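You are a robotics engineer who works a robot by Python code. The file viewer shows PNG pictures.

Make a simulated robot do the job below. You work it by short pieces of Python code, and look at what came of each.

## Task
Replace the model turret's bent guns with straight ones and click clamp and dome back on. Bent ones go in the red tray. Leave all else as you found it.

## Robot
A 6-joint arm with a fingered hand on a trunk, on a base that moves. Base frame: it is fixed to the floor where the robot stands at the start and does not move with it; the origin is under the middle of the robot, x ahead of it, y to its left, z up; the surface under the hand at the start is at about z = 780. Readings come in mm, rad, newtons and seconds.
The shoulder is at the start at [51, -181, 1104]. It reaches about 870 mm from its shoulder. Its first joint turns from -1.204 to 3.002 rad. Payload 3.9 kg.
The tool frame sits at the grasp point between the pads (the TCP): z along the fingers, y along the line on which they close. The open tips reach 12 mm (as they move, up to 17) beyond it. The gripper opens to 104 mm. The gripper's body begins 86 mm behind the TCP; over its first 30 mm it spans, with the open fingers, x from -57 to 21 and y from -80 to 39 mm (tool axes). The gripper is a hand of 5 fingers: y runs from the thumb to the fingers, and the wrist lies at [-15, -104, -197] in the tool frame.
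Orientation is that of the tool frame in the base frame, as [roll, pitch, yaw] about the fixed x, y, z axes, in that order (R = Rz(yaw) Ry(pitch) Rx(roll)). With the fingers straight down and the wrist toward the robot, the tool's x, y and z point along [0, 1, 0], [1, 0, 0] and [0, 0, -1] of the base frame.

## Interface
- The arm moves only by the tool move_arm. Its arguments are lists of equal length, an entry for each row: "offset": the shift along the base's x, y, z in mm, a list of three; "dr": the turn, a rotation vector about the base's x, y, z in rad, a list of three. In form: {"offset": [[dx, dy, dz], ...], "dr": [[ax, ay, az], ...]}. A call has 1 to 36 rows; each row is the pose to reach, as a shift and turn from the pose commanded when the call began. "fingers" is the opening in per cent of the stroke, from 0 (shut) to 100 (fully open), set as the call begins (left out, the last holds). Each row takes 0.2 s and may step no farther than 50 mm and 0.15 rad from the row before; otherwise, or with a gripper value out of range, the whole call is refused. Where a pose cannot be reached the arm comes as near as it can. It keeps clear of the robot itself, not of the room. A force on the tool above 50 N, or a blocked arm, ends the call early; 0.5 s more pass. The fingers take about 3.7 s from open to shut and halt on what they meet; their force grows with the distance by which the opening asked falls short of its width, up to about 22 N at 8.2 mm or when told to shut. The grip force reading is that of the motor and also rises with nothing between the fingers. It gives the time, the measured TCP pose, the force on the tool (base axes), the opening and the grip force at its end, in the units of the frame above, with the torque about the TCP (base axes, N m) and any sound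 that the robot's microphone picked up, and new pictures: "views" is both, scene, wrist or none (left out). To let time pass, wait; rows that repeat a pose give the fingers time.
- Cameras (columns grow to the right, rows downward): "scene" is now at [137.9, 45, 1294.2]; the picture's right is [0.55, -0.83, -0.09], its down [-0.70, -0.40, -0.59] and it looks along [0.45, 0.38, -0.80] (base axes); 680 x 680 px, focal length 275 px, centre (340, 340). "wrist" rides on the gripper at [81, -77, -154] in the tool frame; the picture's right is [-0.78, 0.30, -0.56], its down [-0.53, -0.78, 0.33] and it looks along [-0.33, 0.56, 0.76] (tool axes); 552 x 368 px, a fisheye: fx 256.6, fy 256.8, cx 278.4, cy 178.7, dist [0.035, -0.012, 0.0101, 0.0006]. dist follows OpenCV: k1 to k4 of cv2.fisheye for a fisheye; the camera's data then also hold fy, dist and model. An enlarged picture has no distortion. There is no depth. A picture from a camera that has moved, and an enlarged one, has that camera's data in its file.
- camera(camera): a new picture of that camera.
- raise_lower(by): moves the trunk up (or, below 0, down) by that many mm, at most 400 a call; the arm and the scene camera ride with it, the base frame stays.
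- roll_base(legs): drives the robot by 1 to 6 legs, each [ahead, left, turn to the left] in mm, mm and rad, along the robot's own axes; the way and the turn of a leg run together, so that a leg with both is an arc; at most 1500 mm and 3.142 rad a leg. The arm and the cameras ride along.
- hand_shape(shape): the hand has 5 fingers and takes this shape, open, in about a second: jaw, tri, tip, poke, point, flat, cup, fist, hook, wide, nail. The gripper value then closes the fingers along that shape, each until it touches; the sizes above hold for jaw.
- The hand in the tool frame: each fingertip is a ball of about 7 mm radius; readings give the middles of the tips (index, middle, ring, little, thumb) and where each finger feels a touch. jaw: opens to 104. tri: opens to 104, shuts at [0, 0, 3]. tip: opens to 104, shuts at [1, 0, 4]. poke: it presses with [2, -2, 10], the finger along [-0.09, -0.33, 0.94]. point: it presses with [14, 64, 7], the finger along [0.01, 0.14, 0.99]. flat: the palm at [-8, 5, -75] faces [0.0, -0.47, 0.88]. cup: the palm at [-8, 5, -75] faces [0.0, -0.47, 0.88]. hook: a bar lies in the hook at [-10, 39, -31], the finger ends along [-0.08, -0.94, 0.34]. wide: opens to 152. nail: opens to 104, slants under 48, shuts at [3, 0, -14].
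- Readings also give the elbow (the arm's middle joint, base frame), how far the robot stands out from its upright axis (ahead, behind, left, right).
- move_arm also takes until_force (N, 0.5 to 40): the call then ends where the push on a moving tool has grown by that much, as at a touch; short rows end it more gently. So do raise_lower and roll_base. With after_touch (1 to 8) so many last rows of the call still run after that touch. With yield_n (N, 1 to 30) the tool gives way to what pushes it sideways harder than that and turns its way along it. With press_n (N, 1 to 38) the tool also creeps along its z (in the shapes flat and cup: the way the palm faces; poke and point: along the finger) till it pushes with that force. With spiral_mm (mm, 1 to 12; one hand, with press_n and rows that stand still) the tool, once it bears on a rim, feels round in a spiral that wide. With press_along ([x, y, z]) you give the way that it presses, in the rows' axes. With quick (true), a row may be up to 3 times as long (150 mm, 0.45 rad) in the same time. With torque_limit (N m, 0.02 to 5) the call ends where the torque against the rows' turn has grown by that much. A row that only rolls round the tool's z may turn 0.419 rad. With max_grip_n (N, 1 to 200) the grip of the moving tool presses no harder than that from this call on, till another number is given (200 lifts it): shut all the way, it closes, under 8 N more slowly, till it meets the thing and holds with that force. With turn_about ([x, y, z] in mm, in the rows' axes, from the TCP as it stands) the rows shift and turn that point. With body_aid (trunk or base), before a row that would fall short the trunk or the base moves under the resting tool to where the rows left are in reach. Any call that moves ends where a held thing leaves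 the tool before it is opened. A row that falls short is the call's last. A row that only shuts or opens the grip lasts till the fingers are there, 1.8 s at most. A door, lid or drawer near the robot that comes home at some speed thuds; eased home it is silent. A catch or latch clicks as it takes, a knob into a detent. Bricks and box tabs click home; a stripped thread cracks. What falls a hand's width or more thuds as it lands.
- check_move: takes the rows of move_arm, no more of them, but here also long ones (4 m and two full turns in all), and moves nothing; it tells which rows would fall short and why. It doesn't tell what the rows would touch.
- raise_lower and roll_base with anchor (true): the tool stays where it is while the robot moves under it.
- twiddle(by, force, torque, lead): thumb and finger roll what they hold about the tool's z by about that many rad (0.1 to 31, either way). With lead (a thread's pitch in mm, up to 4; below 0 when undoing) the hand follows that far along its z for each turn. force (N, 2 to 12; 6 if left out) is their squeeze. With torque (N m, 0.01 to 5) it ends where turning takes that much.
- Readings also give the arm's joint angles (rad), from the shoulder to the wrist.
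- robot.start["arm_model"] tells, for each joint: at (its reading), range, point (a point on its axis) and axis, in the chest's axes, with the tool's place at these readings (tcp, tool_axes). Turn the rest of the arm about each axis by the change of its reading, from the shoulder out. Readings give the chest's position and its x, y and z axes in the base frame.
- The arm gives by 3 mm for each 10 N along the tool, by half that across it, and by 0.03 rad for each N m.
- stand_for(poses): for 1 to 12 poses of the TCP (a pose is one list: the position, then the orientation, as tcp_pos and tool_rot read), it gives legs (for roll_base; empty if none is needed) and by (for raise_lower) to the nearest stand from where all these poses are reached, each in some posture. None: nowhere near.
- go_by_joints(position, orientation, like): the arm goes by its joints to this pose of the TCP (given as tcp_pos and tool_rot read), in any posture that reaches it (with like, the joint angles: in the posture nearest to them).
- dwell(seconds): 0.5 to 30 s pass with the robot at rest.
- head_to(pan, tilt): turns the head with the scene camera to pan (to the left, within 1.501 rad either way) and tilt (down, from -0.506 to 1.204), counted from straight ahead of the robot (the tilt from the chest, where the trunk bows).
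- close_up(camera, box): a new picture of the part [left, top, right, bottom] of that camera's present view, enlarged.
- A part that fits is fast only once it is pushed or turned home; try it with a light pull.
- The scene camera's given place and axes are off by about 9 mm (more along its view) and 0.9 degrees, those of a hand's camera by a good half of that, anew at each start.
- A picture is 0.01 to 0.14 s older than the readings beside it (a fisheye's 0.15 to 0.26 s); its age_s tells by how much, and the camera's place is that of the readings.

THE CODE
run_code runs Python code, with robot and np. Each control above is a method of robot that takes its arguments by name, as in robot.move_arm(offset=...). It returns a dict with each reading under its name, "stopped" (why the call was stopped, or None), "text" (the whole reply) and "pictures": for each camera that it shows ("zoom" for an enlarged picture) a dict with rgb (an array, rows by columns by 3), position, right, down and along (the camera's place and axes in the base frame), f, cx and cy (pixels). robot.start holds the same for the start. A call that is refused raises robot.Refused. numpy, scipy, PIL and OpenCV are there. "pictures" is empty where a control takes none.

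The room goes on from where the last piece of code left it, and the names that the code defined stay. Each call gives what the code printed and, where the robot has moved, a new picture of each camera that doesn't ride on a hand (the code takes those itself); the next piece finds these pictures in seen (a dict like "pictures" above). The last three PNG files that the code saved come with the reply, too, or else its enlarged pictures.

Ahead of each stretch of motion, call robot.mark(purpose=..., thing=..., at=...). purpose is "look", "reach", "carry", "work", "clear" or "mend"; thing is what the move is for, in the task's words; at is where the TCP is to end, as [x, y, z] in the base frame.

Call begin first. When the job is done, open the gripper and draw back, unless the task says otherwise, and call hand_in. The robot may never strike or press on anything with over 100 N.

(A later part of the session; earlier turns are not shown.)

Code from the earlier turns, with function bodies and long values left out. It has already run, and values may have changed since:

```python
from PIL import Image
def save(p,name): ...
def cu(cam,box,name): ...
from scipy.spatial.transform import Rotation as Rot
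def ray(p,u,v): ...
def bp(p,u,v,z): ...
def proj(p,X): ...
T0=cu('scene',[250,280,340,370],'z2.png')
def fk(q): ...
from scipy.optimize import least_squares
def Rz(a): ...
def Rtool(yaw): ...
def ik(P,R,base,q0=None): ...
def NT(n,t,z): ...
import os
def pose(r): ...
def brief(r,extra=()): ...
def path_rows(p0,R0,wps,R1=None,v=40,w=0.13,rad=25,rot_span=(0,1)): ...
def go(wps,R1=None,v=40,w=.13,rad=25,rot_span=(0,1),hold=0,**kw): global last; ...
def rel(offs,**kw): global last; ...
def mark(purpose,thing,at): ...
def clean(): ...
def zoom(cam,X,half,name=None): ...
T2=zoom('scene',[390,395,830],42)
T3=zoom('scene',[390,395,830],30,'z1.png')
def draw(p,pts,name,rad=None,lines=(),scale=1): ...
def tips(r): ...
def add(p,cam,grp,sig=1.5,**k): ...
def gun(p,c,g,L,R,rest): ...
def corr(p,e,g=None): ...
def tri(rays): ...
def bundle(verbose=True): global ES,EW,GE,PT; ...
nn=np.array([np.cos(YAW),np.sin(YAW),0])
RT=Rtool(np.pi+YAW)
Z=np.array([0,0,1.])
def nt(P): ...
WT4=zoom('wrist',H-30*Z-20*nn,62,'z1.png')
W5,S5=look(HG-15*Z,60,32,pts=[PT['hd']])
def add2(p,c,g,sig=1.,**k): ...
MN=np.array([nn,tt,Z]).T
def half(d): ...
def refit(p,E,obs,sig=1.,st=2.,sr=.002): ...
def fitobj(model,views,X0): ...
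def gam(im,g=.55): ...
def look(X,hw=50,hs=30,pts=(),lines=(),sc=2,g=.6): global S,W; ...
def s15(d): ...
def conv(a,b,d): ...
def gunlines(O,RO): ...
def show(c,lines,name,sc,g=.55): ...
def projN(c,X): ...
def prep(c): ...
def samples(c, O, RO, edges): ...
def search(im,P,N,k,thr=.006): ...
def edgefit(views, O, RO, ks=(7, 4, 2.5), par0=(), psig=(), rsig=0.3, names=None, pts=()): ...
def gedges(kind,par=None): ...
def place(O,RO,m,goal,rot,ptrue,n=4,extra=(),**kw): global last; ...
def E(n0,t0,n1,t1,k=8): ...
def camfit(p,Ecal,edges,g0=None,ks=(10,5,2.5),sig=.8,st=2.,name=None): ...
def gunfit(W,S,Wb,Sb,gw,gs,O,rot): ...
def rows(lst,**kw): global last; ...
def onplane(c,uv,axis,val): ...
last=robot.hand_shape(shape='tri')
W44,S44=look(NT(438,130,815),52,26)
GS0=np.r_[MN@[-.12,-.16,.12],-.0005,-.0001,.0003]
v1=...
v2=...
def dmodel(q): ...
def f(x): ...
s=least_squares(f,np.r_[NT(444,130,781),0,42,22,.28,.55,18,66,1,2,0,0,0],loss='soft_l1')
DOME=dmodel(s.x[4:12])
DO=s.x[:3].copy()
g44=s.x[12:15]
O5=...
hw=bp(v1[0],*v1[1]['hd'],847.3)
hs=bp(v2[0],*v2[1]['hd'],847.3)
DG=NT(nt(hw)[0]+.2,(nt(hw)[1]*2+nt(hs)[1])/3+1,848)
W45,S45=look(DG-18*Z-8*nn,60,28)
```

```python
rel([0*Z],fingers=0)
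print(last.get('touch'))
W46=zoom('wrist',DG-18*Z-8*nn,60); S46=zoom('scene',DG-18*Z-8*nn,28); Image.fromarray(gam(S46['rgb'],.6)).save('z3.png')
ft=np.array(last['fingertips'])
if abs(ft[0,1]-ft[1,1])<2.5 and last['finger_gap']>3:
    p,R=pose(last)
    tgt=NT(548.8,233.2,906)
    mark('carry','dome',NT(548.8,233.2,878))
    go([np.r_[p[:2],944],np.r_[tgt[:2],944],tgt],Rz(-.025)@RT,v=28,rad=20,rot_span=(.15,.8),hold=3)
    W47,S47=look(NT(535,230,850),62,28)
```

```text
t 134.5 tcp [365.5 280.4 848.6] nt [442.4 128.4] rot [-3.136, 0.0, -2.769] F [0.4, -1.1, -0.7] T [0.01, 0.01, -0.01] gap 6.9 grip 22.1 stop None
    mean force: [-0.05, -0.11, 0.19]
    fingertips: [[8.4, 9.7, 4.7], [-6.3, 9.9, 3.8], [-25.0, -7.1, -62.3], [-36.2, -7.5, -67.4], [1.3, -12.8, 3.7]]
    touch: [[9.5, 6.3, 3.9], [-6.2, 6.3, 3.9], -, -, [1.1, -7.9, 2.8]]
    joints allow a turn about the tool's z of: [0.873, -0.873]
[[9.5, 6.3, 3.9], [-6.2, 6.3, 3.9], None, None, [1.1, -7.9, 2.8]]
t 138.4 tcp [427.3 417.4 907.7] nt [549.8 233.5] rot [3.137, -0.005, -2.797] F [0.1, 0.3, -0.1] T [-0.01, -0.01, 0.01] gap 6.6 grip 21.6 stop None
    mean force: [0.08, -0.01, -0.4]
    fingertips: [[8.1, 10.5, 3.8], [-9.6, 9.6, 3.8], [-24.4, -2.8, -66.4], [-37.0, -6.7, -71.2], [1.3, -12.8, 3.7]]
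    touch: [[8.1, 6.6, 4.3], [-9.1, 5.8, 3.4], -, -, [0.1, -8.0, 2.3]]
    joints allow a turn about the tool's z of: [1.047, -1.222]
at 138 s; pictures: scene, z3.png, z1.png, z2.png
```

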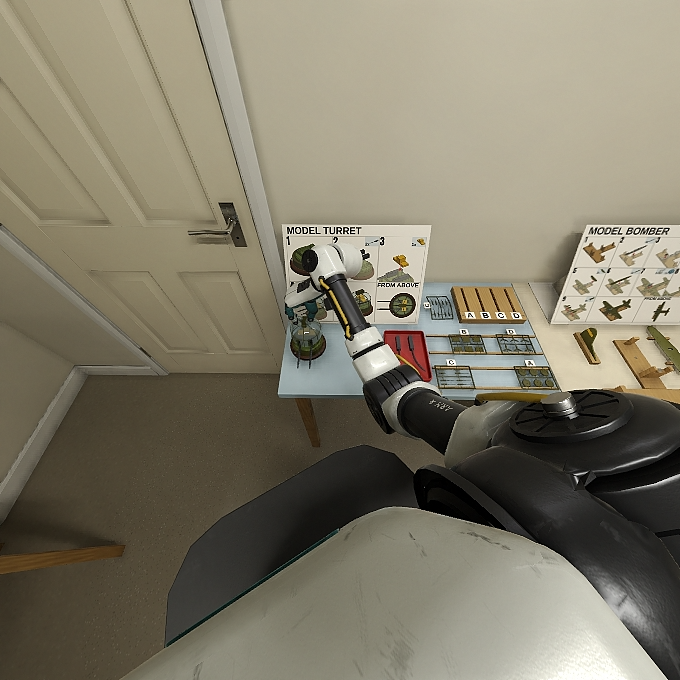

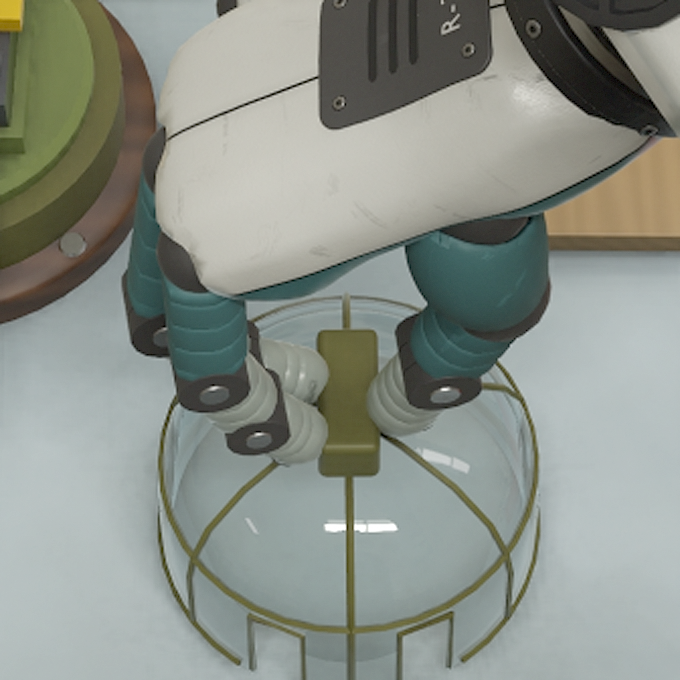

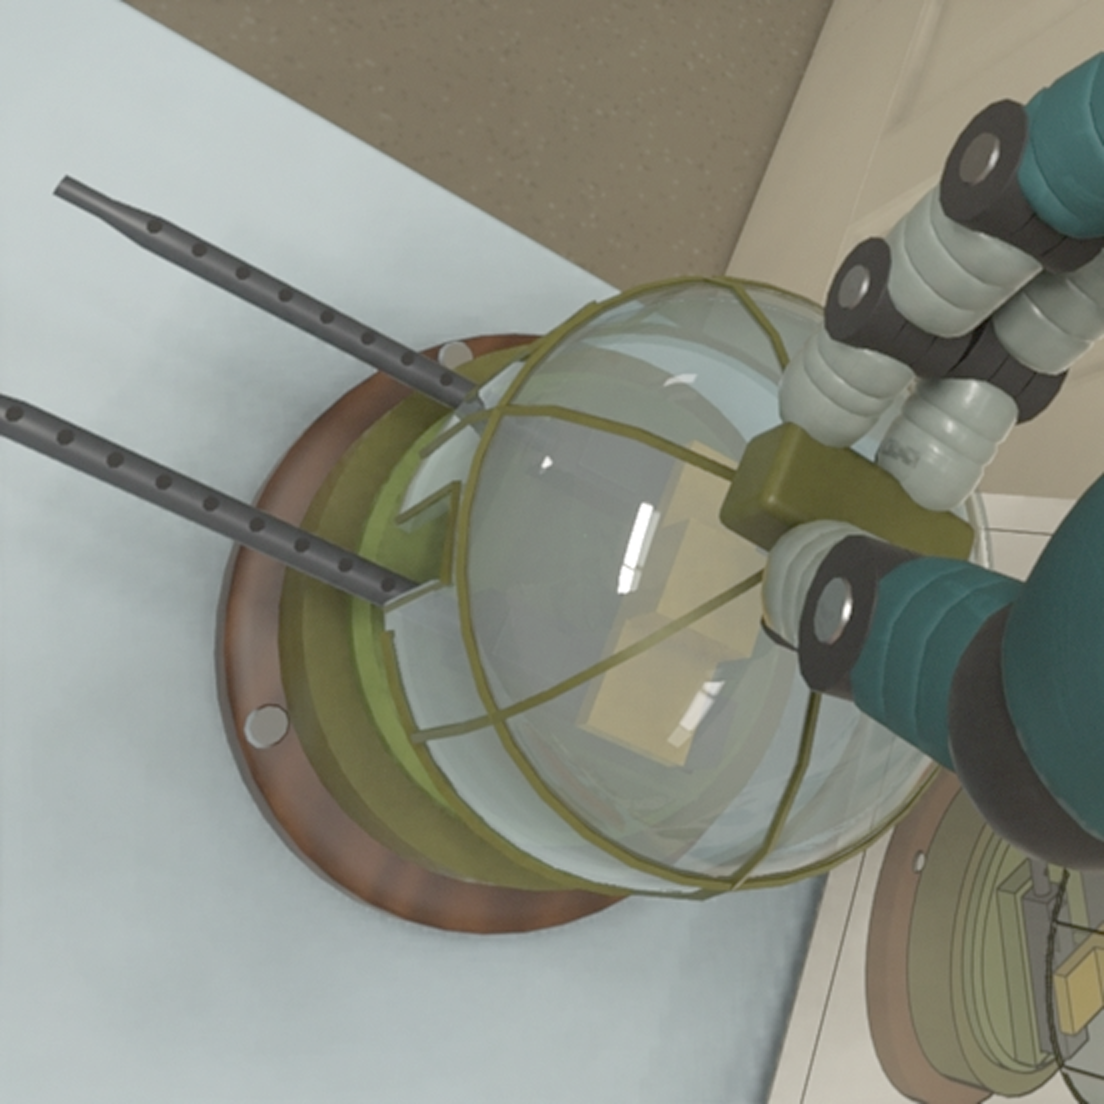

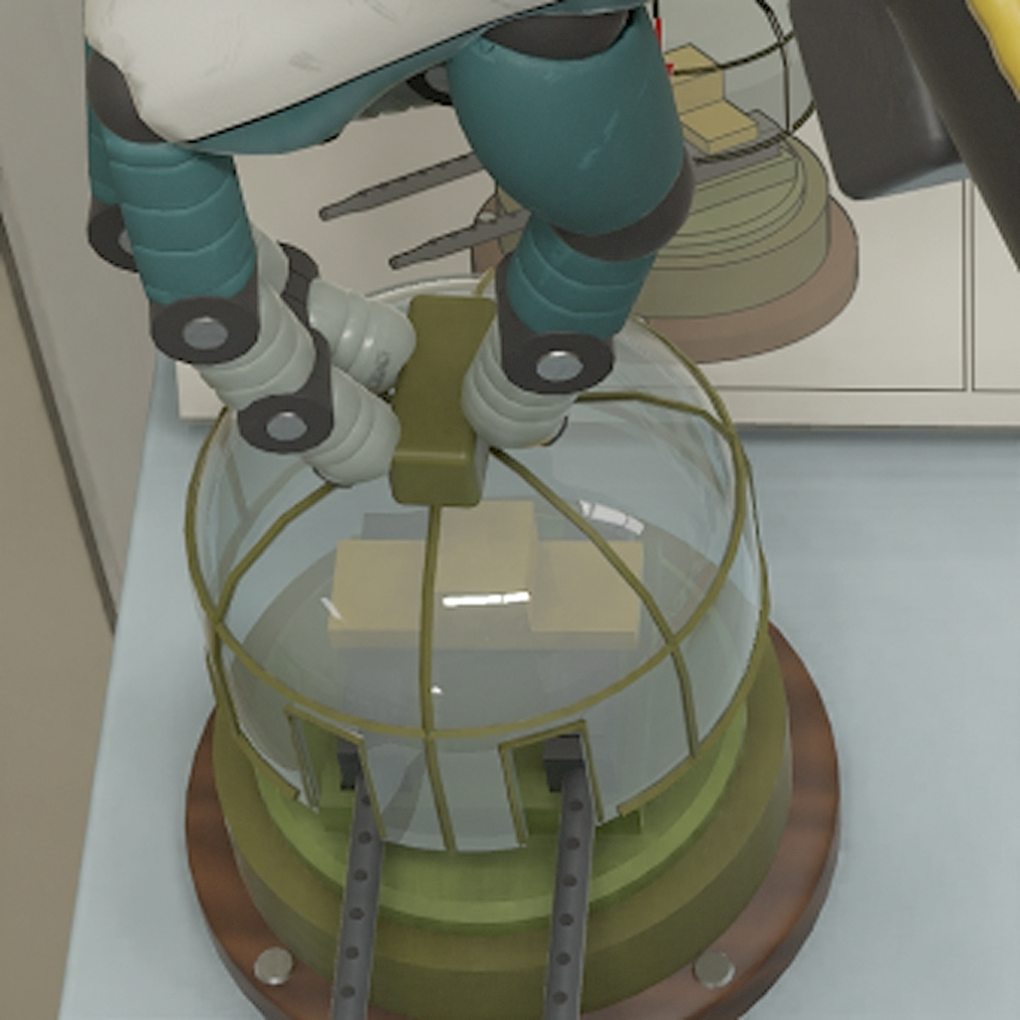

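```python
PT['atip']=NT(528.05-86,249.15,835.58-5.4)
cw,gw=refit(W47,EW,half(dict(scR=(266,725),scL=(456,355),atip=(61,185))),st=1.)
cs,gs=refit(S47,ES,s15(dict(scL=(272,966),scR=(714,970),wFL=(329,629),wFR=(637,632),cBR=(534,502),wBL=(338,542),wBR=(641,543))),1.2,st=1)
DV=[('park',v1[0],v1[1],1),('park',v2[0],v2[1],0),
 ('park',corr(W45,EW),half(dict(x0=(289,484),xR=(302,815),xRR=(559,980),b0=(203,526),Ri=(247,564),Ro=(239,672),Rib=(181,600),Rob=(172,695),bR=(210,834),hd=(704,587))),1),
 ('park',corr(S45,ES,GS0),s15(dict(x0=(516,942),xR=(750,828),xL=(283,831),Ri=(590,948),Ro=(667,916),Rob=(664,994),Li=(444,950),Lo=(366,918),Lob=(370,997),hd=(513,580))),0),
 ('seat',corr(W5,EW,GE[6]),half(dict(x0=(236,431),xR=(238,768),Ri=(187,514),Ro=(178,622),bR=(144,786),hd=(652,540))),.3),
 ('seat',corr(WT4,EW,GE[5]),half(dict(x0=(491,481),xR=(484,711),xRR=(671,833),hd=(764,558))),0),
 ('seat',corr(T3,ES,GE[3]),dict(x0=(294,411),xL=(162,345),xR=(442,349),Ri=(341,416),Ro=(387,400),Li=(248,414),Lo=(207,397),hd=(296,195),b0=(304,480)),0),
 ('seat',corr(T0,ES,GE[0]),dict(x0=(259,348),xR=(393,315),Ri=(298,361),Ro=(341,353),hd=(281,160),b0=(283,422)),0),
 ('seat',corr(T2,ES,GE[2]),dict(x0=(396,411),xR=(552,498),xL=(336,267),b0=(343,450),hd=(552,295)),0),
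 ('now',cw,half(dict(x0=(497,411),xR=(497,716),xRR=(737,885),b0=(422,456),Ri=(457,484),Ro=(446,583),Rib=(397,520),Rob=(386,607),bR=(415,738))),0),
 ('now',cs,s15(dict(x0=(428,735),xR=(674,645),xL=(217,625),xRR=(733,428),b0=(451,850),Ri=(503,747),Ro=(582,722),Li=(361,740),Lo=(291,709),Rib=(523,843),Rob=(601,820),Lib=(384,838),bR=(694,757))),0)]
keys=sorted({k for v in DV for k in v[2]}); M0=np.array([DOME[k] for k in keys])
def up(x):
    m=dict(zip(keys,x[:3*len(keys)].reshape(-1,3))); y=x[3*len(keys):]
    return m,dict(park=(y[:3],np.r_[0,0,y[3]]),seat=(y[4:7],np.r_[0,0,y[7]]),now=(y[8:11],y[11:14])),y[14:].reshape(-1,3)
def f(x):
    m,ps,g=up(x); r=[]
    for (k,c,o,sg),gg in zip(DV,g):
        R_=MN@Rot.from_rotvec(ps[k][1]).as_matrix()
        for n,uv in o.items(): r+=list(proj(c,ps[k][0]+R_@m[n]-gg)-uv)
    return np.r_[r,(x[:3*len(keys)]-M0.ravel())/1.,np.ravel([gg/max(v[3],.1) for v,gg in zip(DV,g)])]
s=least_squares(f,np.r_[M0.ravel(),DO,0,O5,0,NT(549,232,839),0,0,0,np.zeros(3*len(DV))],loss='soft_l1',x_scale='jac')
m,ps,g=up(s.x); print(np.std(s.fun),np.abs(s.fun).max())
for k in ps: print(k,nt(ps[k][0]),ps[k][1])
for k in m: print(k,m[k])
DOME2=m; SEAT=ps['seat']
for k in ('seat','now'):
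    R_=MN@Rot.from_rotvec(ps[k][1]).as_matrix(); print(k,[np.round(nt(ps[k][0]+R_@m[n]),1) for n in ('Lob','Lib','Rib','Rob')])
clean()
```

```text
cam shift [0.779 0.232 0.013] [ 0.354 -0.628 -0.325] res 0.39798083940050333
cam shift [-0.174 -0.043  0.138] [-0.303 -0.147 -0.007] res 1.1485716269162793
0.9052111550227421 5.895970698865256
park [442.869 127.195 781.358] [0.    0.    0.013]
seat [549.022 231.929 810.382] [ 0.     0.    -0.015]
now [551.395 231.309 839.636] [-0.008 -0.024 -0.058]
Li [-42.447  11.06   29.798]
Lib [-42.042  11.263   0.039]
Lo [-36.961  22.901  29.126]
Lob [-36.954  22.911  -0.046]
Ri [-42.092 -10.974  29.331]
Rib [-42.324 -10.956   1.107]
Ro [-36.977 -22.83   29.408]
Rob [-37.462 -23.025   1.65 ]
b0 [-44.119   0.032   0.759]
bR [-24.347 -36.62    0.64 ]
hd [ 0.885  0.474 66.093]
x0 [-42.508  -0.045  32.55 ]
xL [-24.113  35.803  32.962]
xLL [15.858 40.465 34.312]
xR [-24.153 -35.625  33.796]
xRR [ 16.052 -40.721  33.889]
seat [array([512.4, 255.4, 810.3]), array([507.2, 243.8, 810.4]), array([506.5, 221.6, 811.5]), array([511.2, 209.5, 812. ])]
now [array([515.8, 256.3, 838.5]), array([510.1, 245. , 838.6]), array([508.5, 222.8, 839.8]), array([512.6, 210.5, 840.5])]
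at 138 s; pictures: none, as the robot has not moved
```

```python
p,R=pose(last)
On,Rn=ps['now'][0],MN@Rot.from_rotvec(ps['now'][1]).as_matrix()
mark('carry','dome',NT(549.5,233.6,878))
place(On,Rn,(0,0,0),NT(549.2,231.9,836),[0,-.004,-.012],p+gw[:3],n=3,extra=[(-z*Z,0*Z) for z in (4,9,13,15,15,15)],until_force=3)
W48,S48=look(NT(535,230,838),62,28)
```

```text
point now [551.395 231.309 839.636] shift [-0.924  0.058 -3.616] turn [0.008 0.02  0.046]
t 140.4 tcp [425.5 416.  888.3] nt [547.6 232.9] rot [3.135, -0.021, -2.751] F [-0.4, -0.4, 0.0] T [0.02, 0.0, -0.05] gap 6.6 grip 22.3 stop None
    mean force: [0.2, 0.08, -0.48]
    fingertips: [[8.1, 10.5, 3.8], [-9.6, 9.6, 3.8], [-24.4, -2.8, -66.4], [-37.0, -6.7, -71.2], [-0.3, -13.7, 2.8]]
    touch: [[7.8, 6.0, 3.9], [-9.2, 6.0, 4.4], -, -, [0.5, -7.4, 2.3]]
    joints allow a turn about the tool's z of: [1.222, -0.873]
at 140 s; pictures: scene, z1.png, z2.png
```

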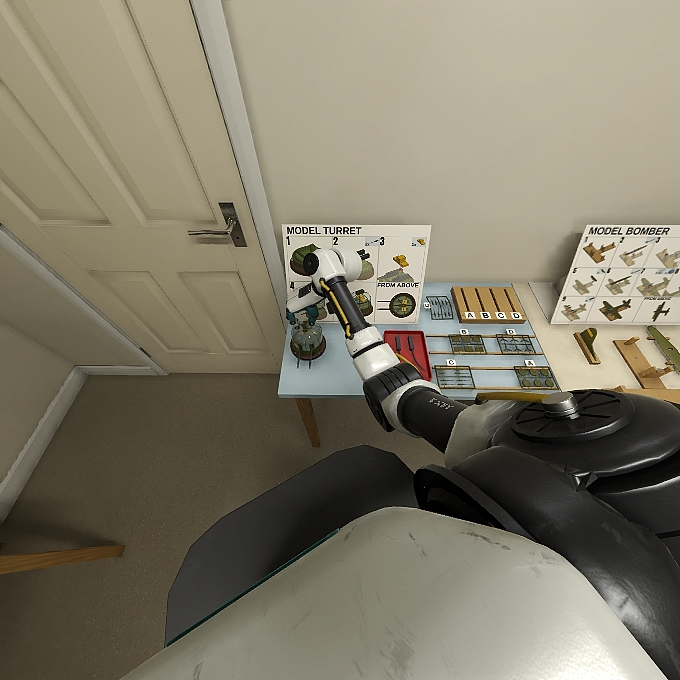

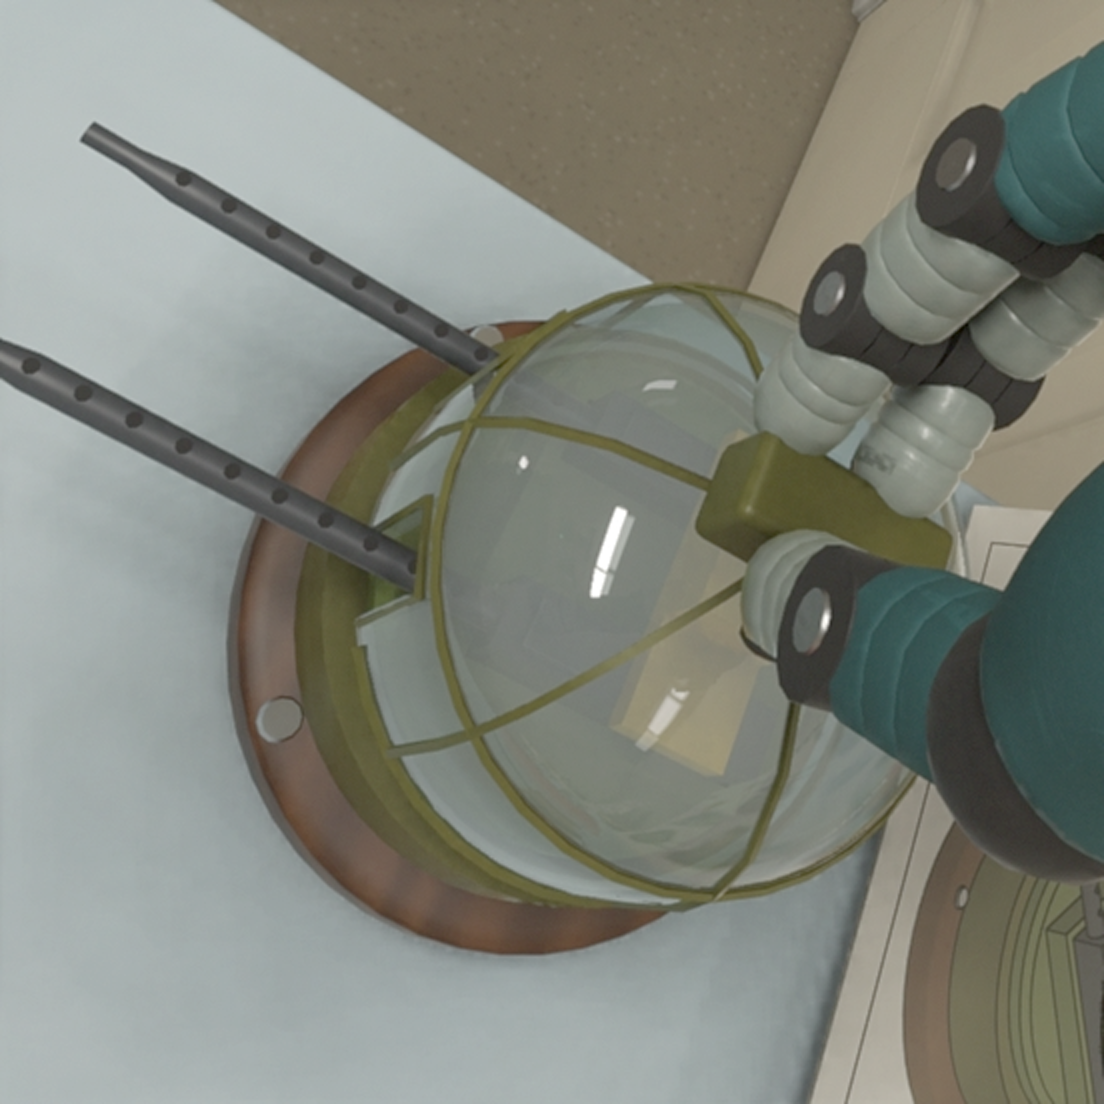

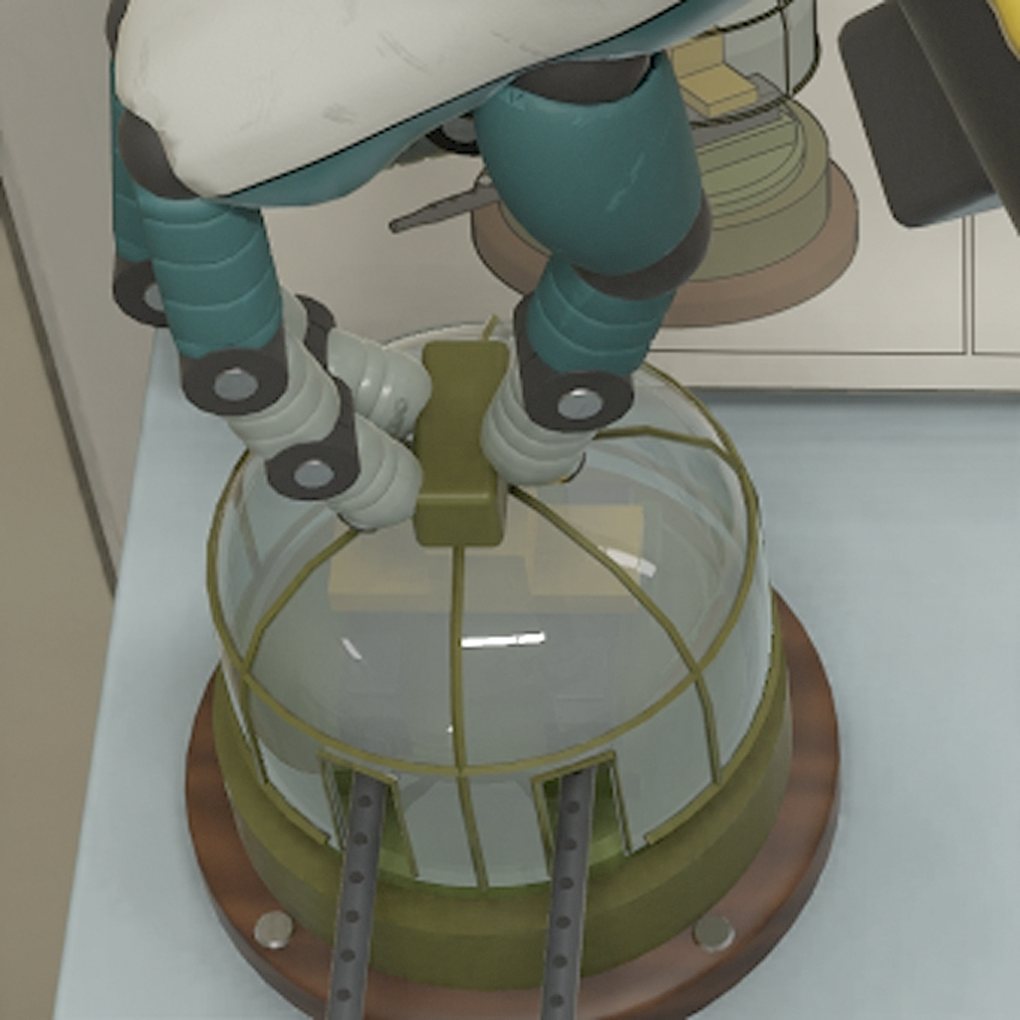

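```python
cw,gw=refit(W48,EW,half(dict(scR=(279,719),atip=(88,131),wFR=(624,728))),st=1.)
cs,gs=refit(S48,ES,s15(dict(scL=(272,930),scR=(714,933),wFL=(329,592),wBR=(642,507))),1.2,st=1)
O,RO=fitobj(DOME2,[(cw,half(dict(x0=(470,424),xR=(474,732),xRR=(716,897),b0=(394,468),Ri=(429,497),Ro=(419,597),Rob=(358,622),bR=(389,753))),1),
 (cs,s15(dict(x0=(461,771),xR=(699,673),xL=(245,672),b0=(484,888),Ri=(536,781),Ro=(612,754),Li=(393,781),Lo=(323,753),Rob=(630,852),Lib=(415,877),bR=(717,782))),1)],NT(549,232,821))
clean()
```

```text
cam shift [ 0.007 -0.014 -0.941] [-0.08  -0.465  0.552] res 0.9034984048837487
cam shift [-0.067 -0.005  0.007] [-0.455 -0.128  0.207] res 1.1740312244490525
obj [548.709 230.187 821.114] rot(n,t,z) [-0.008 -0.003 -0.005] sd [0.201 0.169 0.348 0.004 0.005 0.003] 
 res [ 0.58  -1.344 -0.82   0.084  1.407  0.549 -0.21  -1.06  -0.105  0.356
  0.669 -0.288  0.286  0.739  0.754  0.284  1.208  0.882 -1.319 -0.783
  0.56  -0.671 -0.168 -0.519 -0.618  0.502  0.603  0.418  0.644 -0.063
 -0.322  0.104 -0.679 -1.112  0.56   0.636  0.683  2.59 ]
at 140 s; pictures: none, as the robot has not moved
```

```python
mark('work','dome',NT(548,234.3,876.5))
rows([(.2,.8,-.5,.003,0,0),(.3,1.4,-1.5,.006,0,0)]+[(.3,1.4,-z,.006,0,0) for z in (3,4.5,6,7.5,9,10.3,11.5,12.7,14)],until_force=7)
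W49,S49=look(NT(535,230,832),62,28)
```

```text
t 143.2 tcp [425.1 417.7 878.1] nt [547.8 234.6] rot [3.129, -0.021, -2.753] F [0.7, -2.3, 0.5] T [-0.01, -0.01, 0.02] gap 6.5 grip 22.1 stop stopped in row 11: the force on the tool changed by as much as was asked; the commanded pose now lies on the row's line, as far along as the tool got
    fingertips: [[8.1, 10.5, 3.8], [-9.6, 9.6, 3.8], [-24.4, -2.8, -66.4], [-37.0, -6.7, -71.2], [-0.3, -13.7, 2.8]]
    touch: [[7.7, 6.5, 4.2], [-9.1, 6.4, 4.5], -, -, [-0.1, -8.2, 2.8]]
    joints allow a turn about the tool's z of: [1.222, -0.873]
    heard: snap
    stopped in row 11: the force on the tool changed by as much as was asked; the commanded pose now lies on the row's line, as far along as the tool got
at 143 s; pictures: scene, z1.png, z2.png
```

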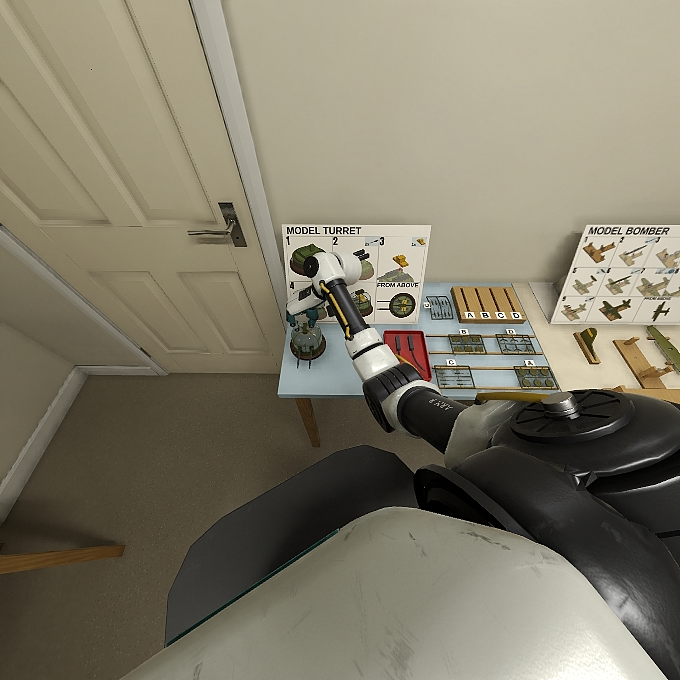

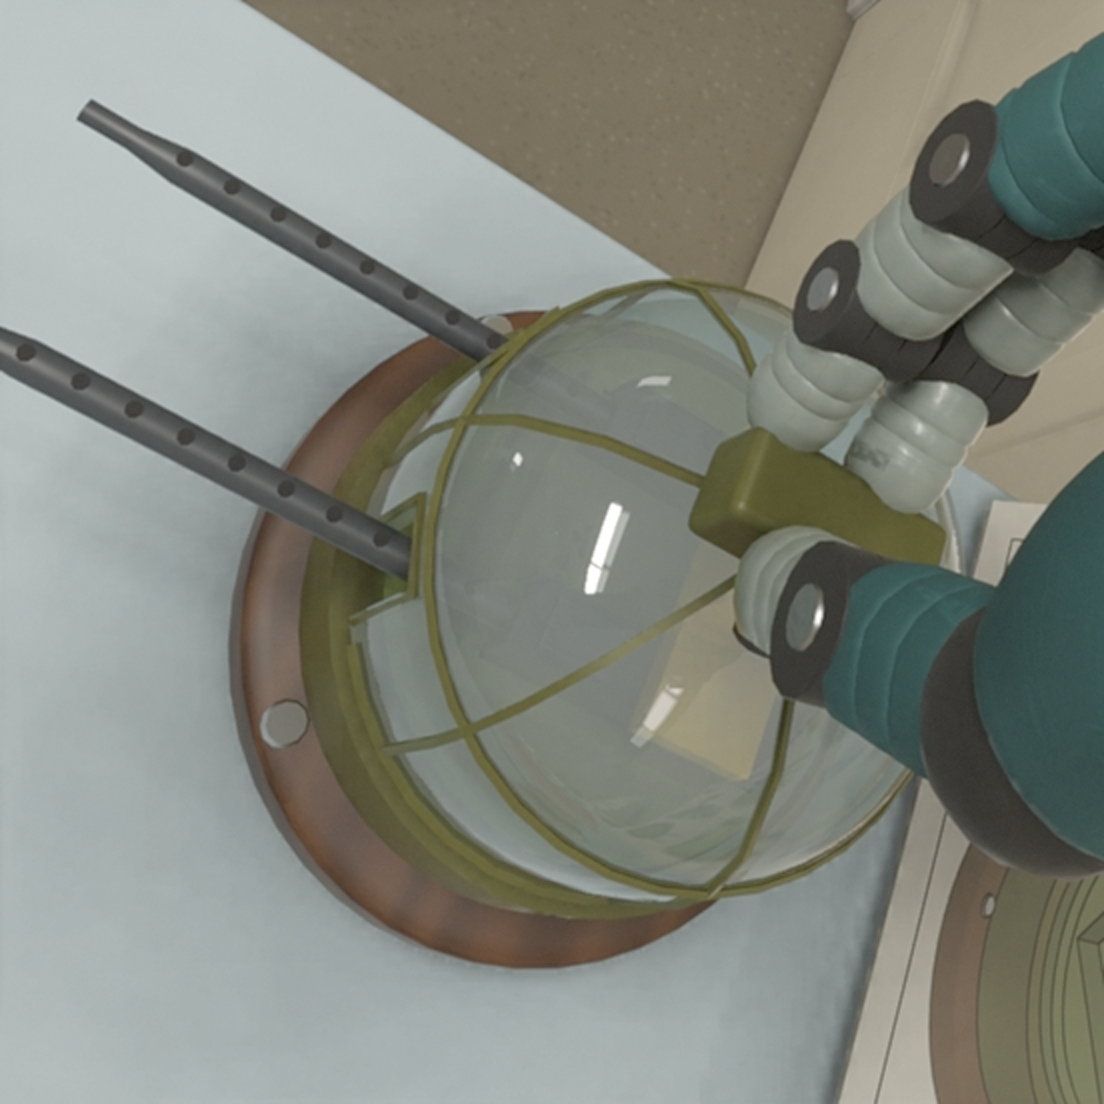

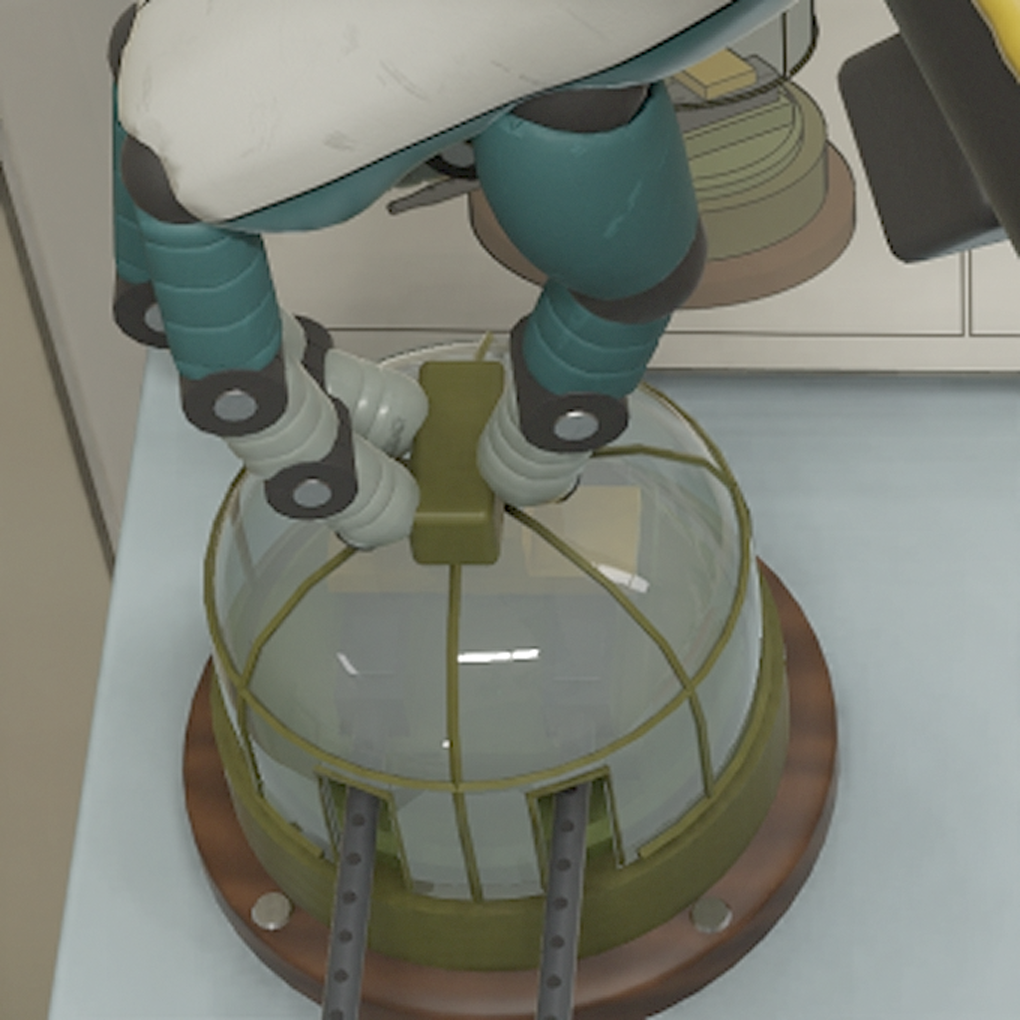

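```python
mark('work','dome',NT(548,234.3,878.5))
rows([(0,-.3,z) for z in (.5,1,1.5,1.5,1.5,1.5)])
W50,S50=look(NT(535,230,832),62,28); os.remove('z1.png')
```

```text
t 144.4 tcp [425.4 417.7 878.2] nt [548.1 234.5] rot [3.127, -0.02, -2.755] F [2.3, -0.8, -0.3] T [0.01, 0.0, -0.03] gap 5.9 grip 22.1 stop None
    mean force: [2.02, -1.36, -0.52]
    fingertips: [[8.1, 10.5, 3.8], [-7.1, 10.0, 4.6], [-24.4, -2.8, -66.4], [-37.0, -6.7, -71.2], [-0.3, -13.7, 2.8]]
    touch: [[7.5, 6.1, 4.1], [-8.7, 6.2, 4.0], -, -, [-0.1, -7.6, 3.0]]
    joints allow a turn about the tool's z of: [1.222, -0.873]
at 144 s; pictures: scene, z2.png
```

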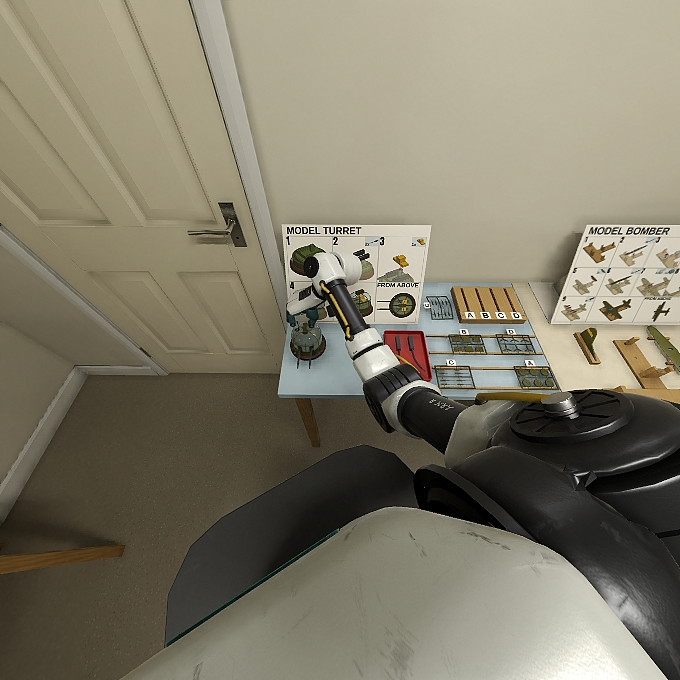

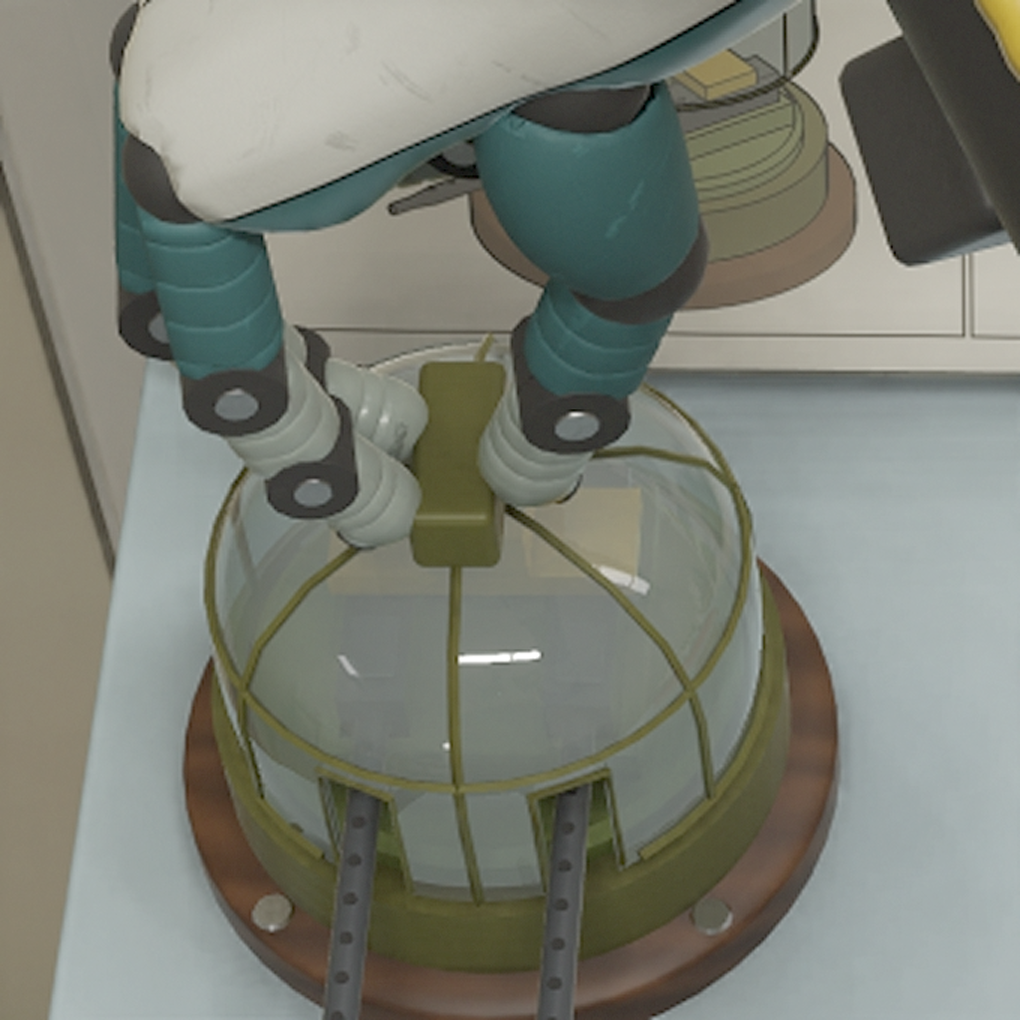

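```python
rows([(0,0,z) for z in (.5,1,1.4,1.4,1.4,1.4)])
W51,S51=look(NT(535,230,832),62,28); os.remove('z1.png')
```

```text
t 145.7 tcp [425.2 417.6 878.5] nt [547.9 234.5] rot [3.127, -0.024, -2.751] F [3.5, 0.8, -4.6] T [0.02, 0.0, -0.02] gap 6.0 grip 21.8 stop None
    mean force: [2.78, -0.07, -4.25]
    fingertips: [[8.1, 10.5, 3.8], [-7.1, 10.0, 4.6], [-24.4, -2.8, -66.4], [-37.0, -6.7, -71.2], [-0.3, -13.7, 2.8]]
    touch: [[8.2, 5.5, 4.0], [-7.9, 6.4, 3.7], -, -, [-0.3, -8.1, 2.9]]
    joints allow a turn about the tool's z of: [1.222, -0.873]
at 146 s; pictures: scene, z2.png
```

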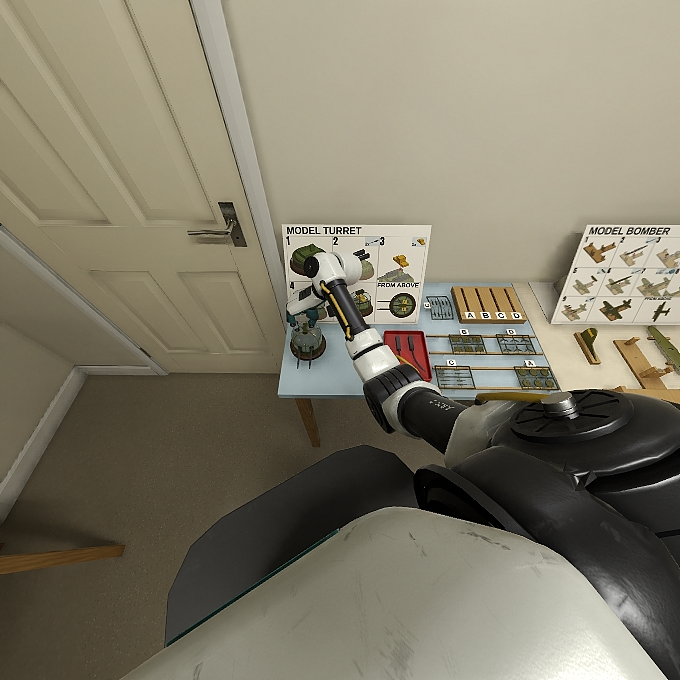

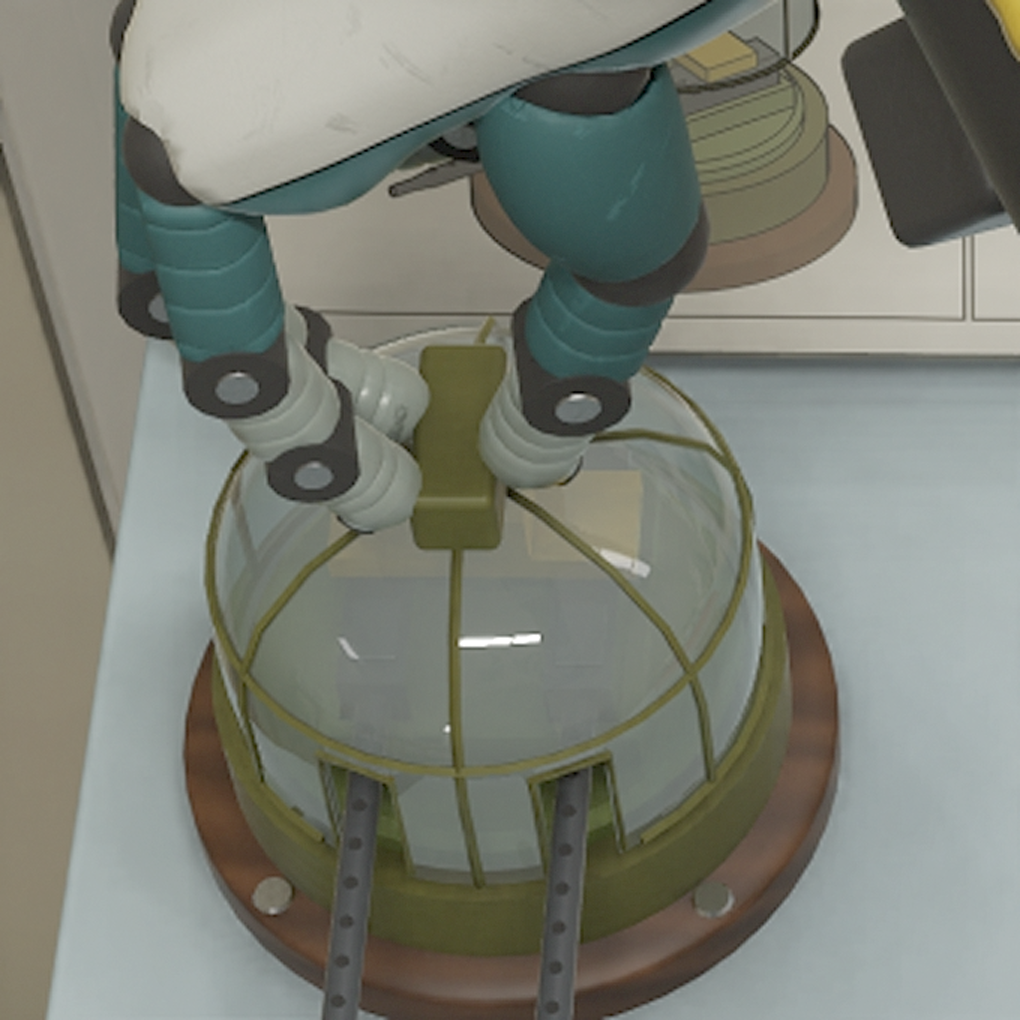

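```python
END=NT(500,165,1040)
mark('clear','dome',END)
rows([(.4,0,-1)]*5,fingers=28)
p,_=pose(last)
go([p+60*Z,END],RT,v=32,rad=35,rot_span=(.2,1),fingers=70)
clean()
F1=zoom('scene',NT(525,232,830),30,'z1.png'); F2=zoom('scene',NT(510,-30,790),45,'z2.png'); F3=zoom('wrist',NT(525,232,830),42,'z3.png')
c=corr(F1,ES,GS0); Rs=MN@Rot.from_rotvec(SEAT[1]).as_matrix()
print({k:np.round(proj(c,SEAT[0]+Rs@DOME2[k])) for k in ('x0','xL','xR','hd','b0')},np.round(proj(c,PT['scL'])),np.round(proj(c,PT['scR'])))
```

```text
t 147.2 tcp [425.  417.5 880.9] nt [547.7 234.5] rot [3.125, -0.024, -2.751] F [-0.3, -0.4, -0.7] T [-0.02, 0.01, -0.02] gap 30.7 grip 0.2 stop None
    mean force: [0.2, -0.07, -0.57]
    fingertips: [[8.1, 20.4, 4.1], [-9.2, 21.7, 3.2], [-25.5, -5.7, -57.2], [-36.0, -8.8, -61.8], [0.4, -23.5, 2.8]]
    joints allow a turn about the tool's z of: [1.222, -0.873]
t 149.4 tcp [ 404.4  336.6 1040. ] nt [499.1 166.6] rot [-3.141, 0.002, -2.762] F [0.4, -0.5, -0.2] T [0.01, -0.01, -0.01] gap 70.7 grip 0.1 stop None
    fingertips: [[8.8, 42.7, 3.9], [-8.8, 43.8, 3.9], [-25.1, -7.2, -55.7], [-36.0, -8.8, -61.8], [-0.3, -44.0, 2.3]]
    joints allow a turn about the tool's z of: [1.222, -0.349]
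{'x0': array([317., 467.]), 'xL': array([184., 403.]), 'xR': array([462., 407.]), 'hd': array([317., 251.]), 'b0': array([329., 538.])} [202. 544.] [476. 546.]
at 149 s; pictures: scene, z1.png, z2.png, z3.png
```

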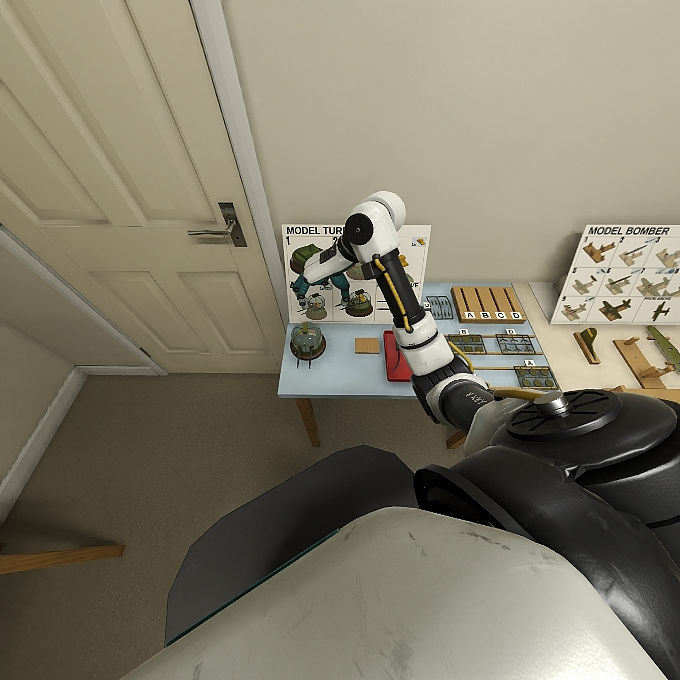

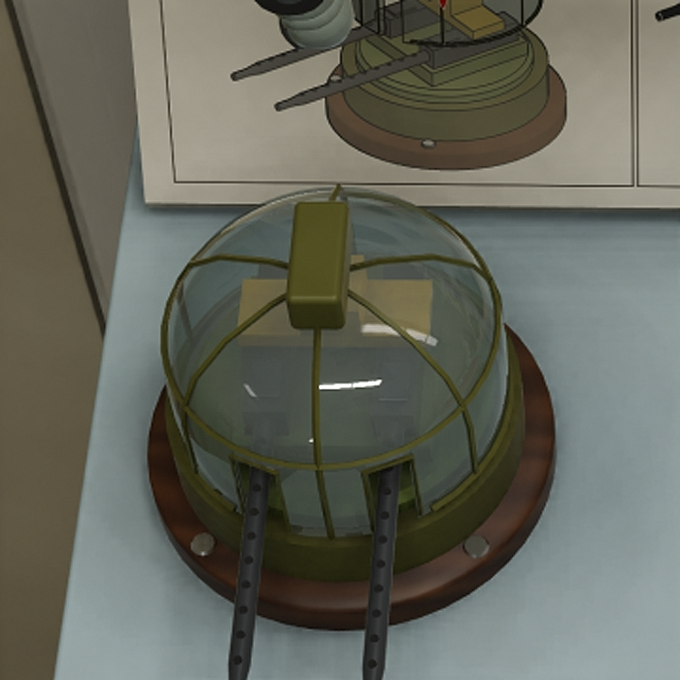

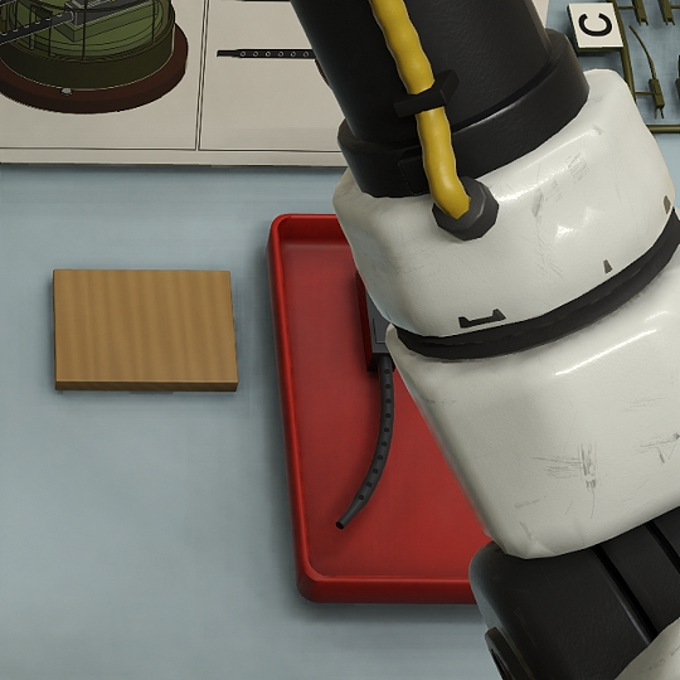

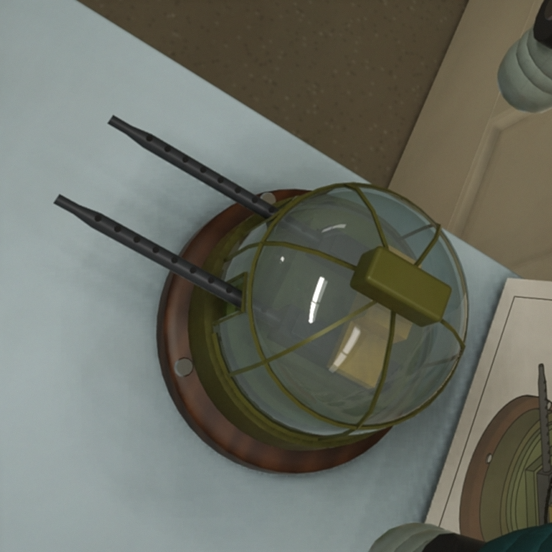

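Request:
hand_in()

```text
Handed in.
```

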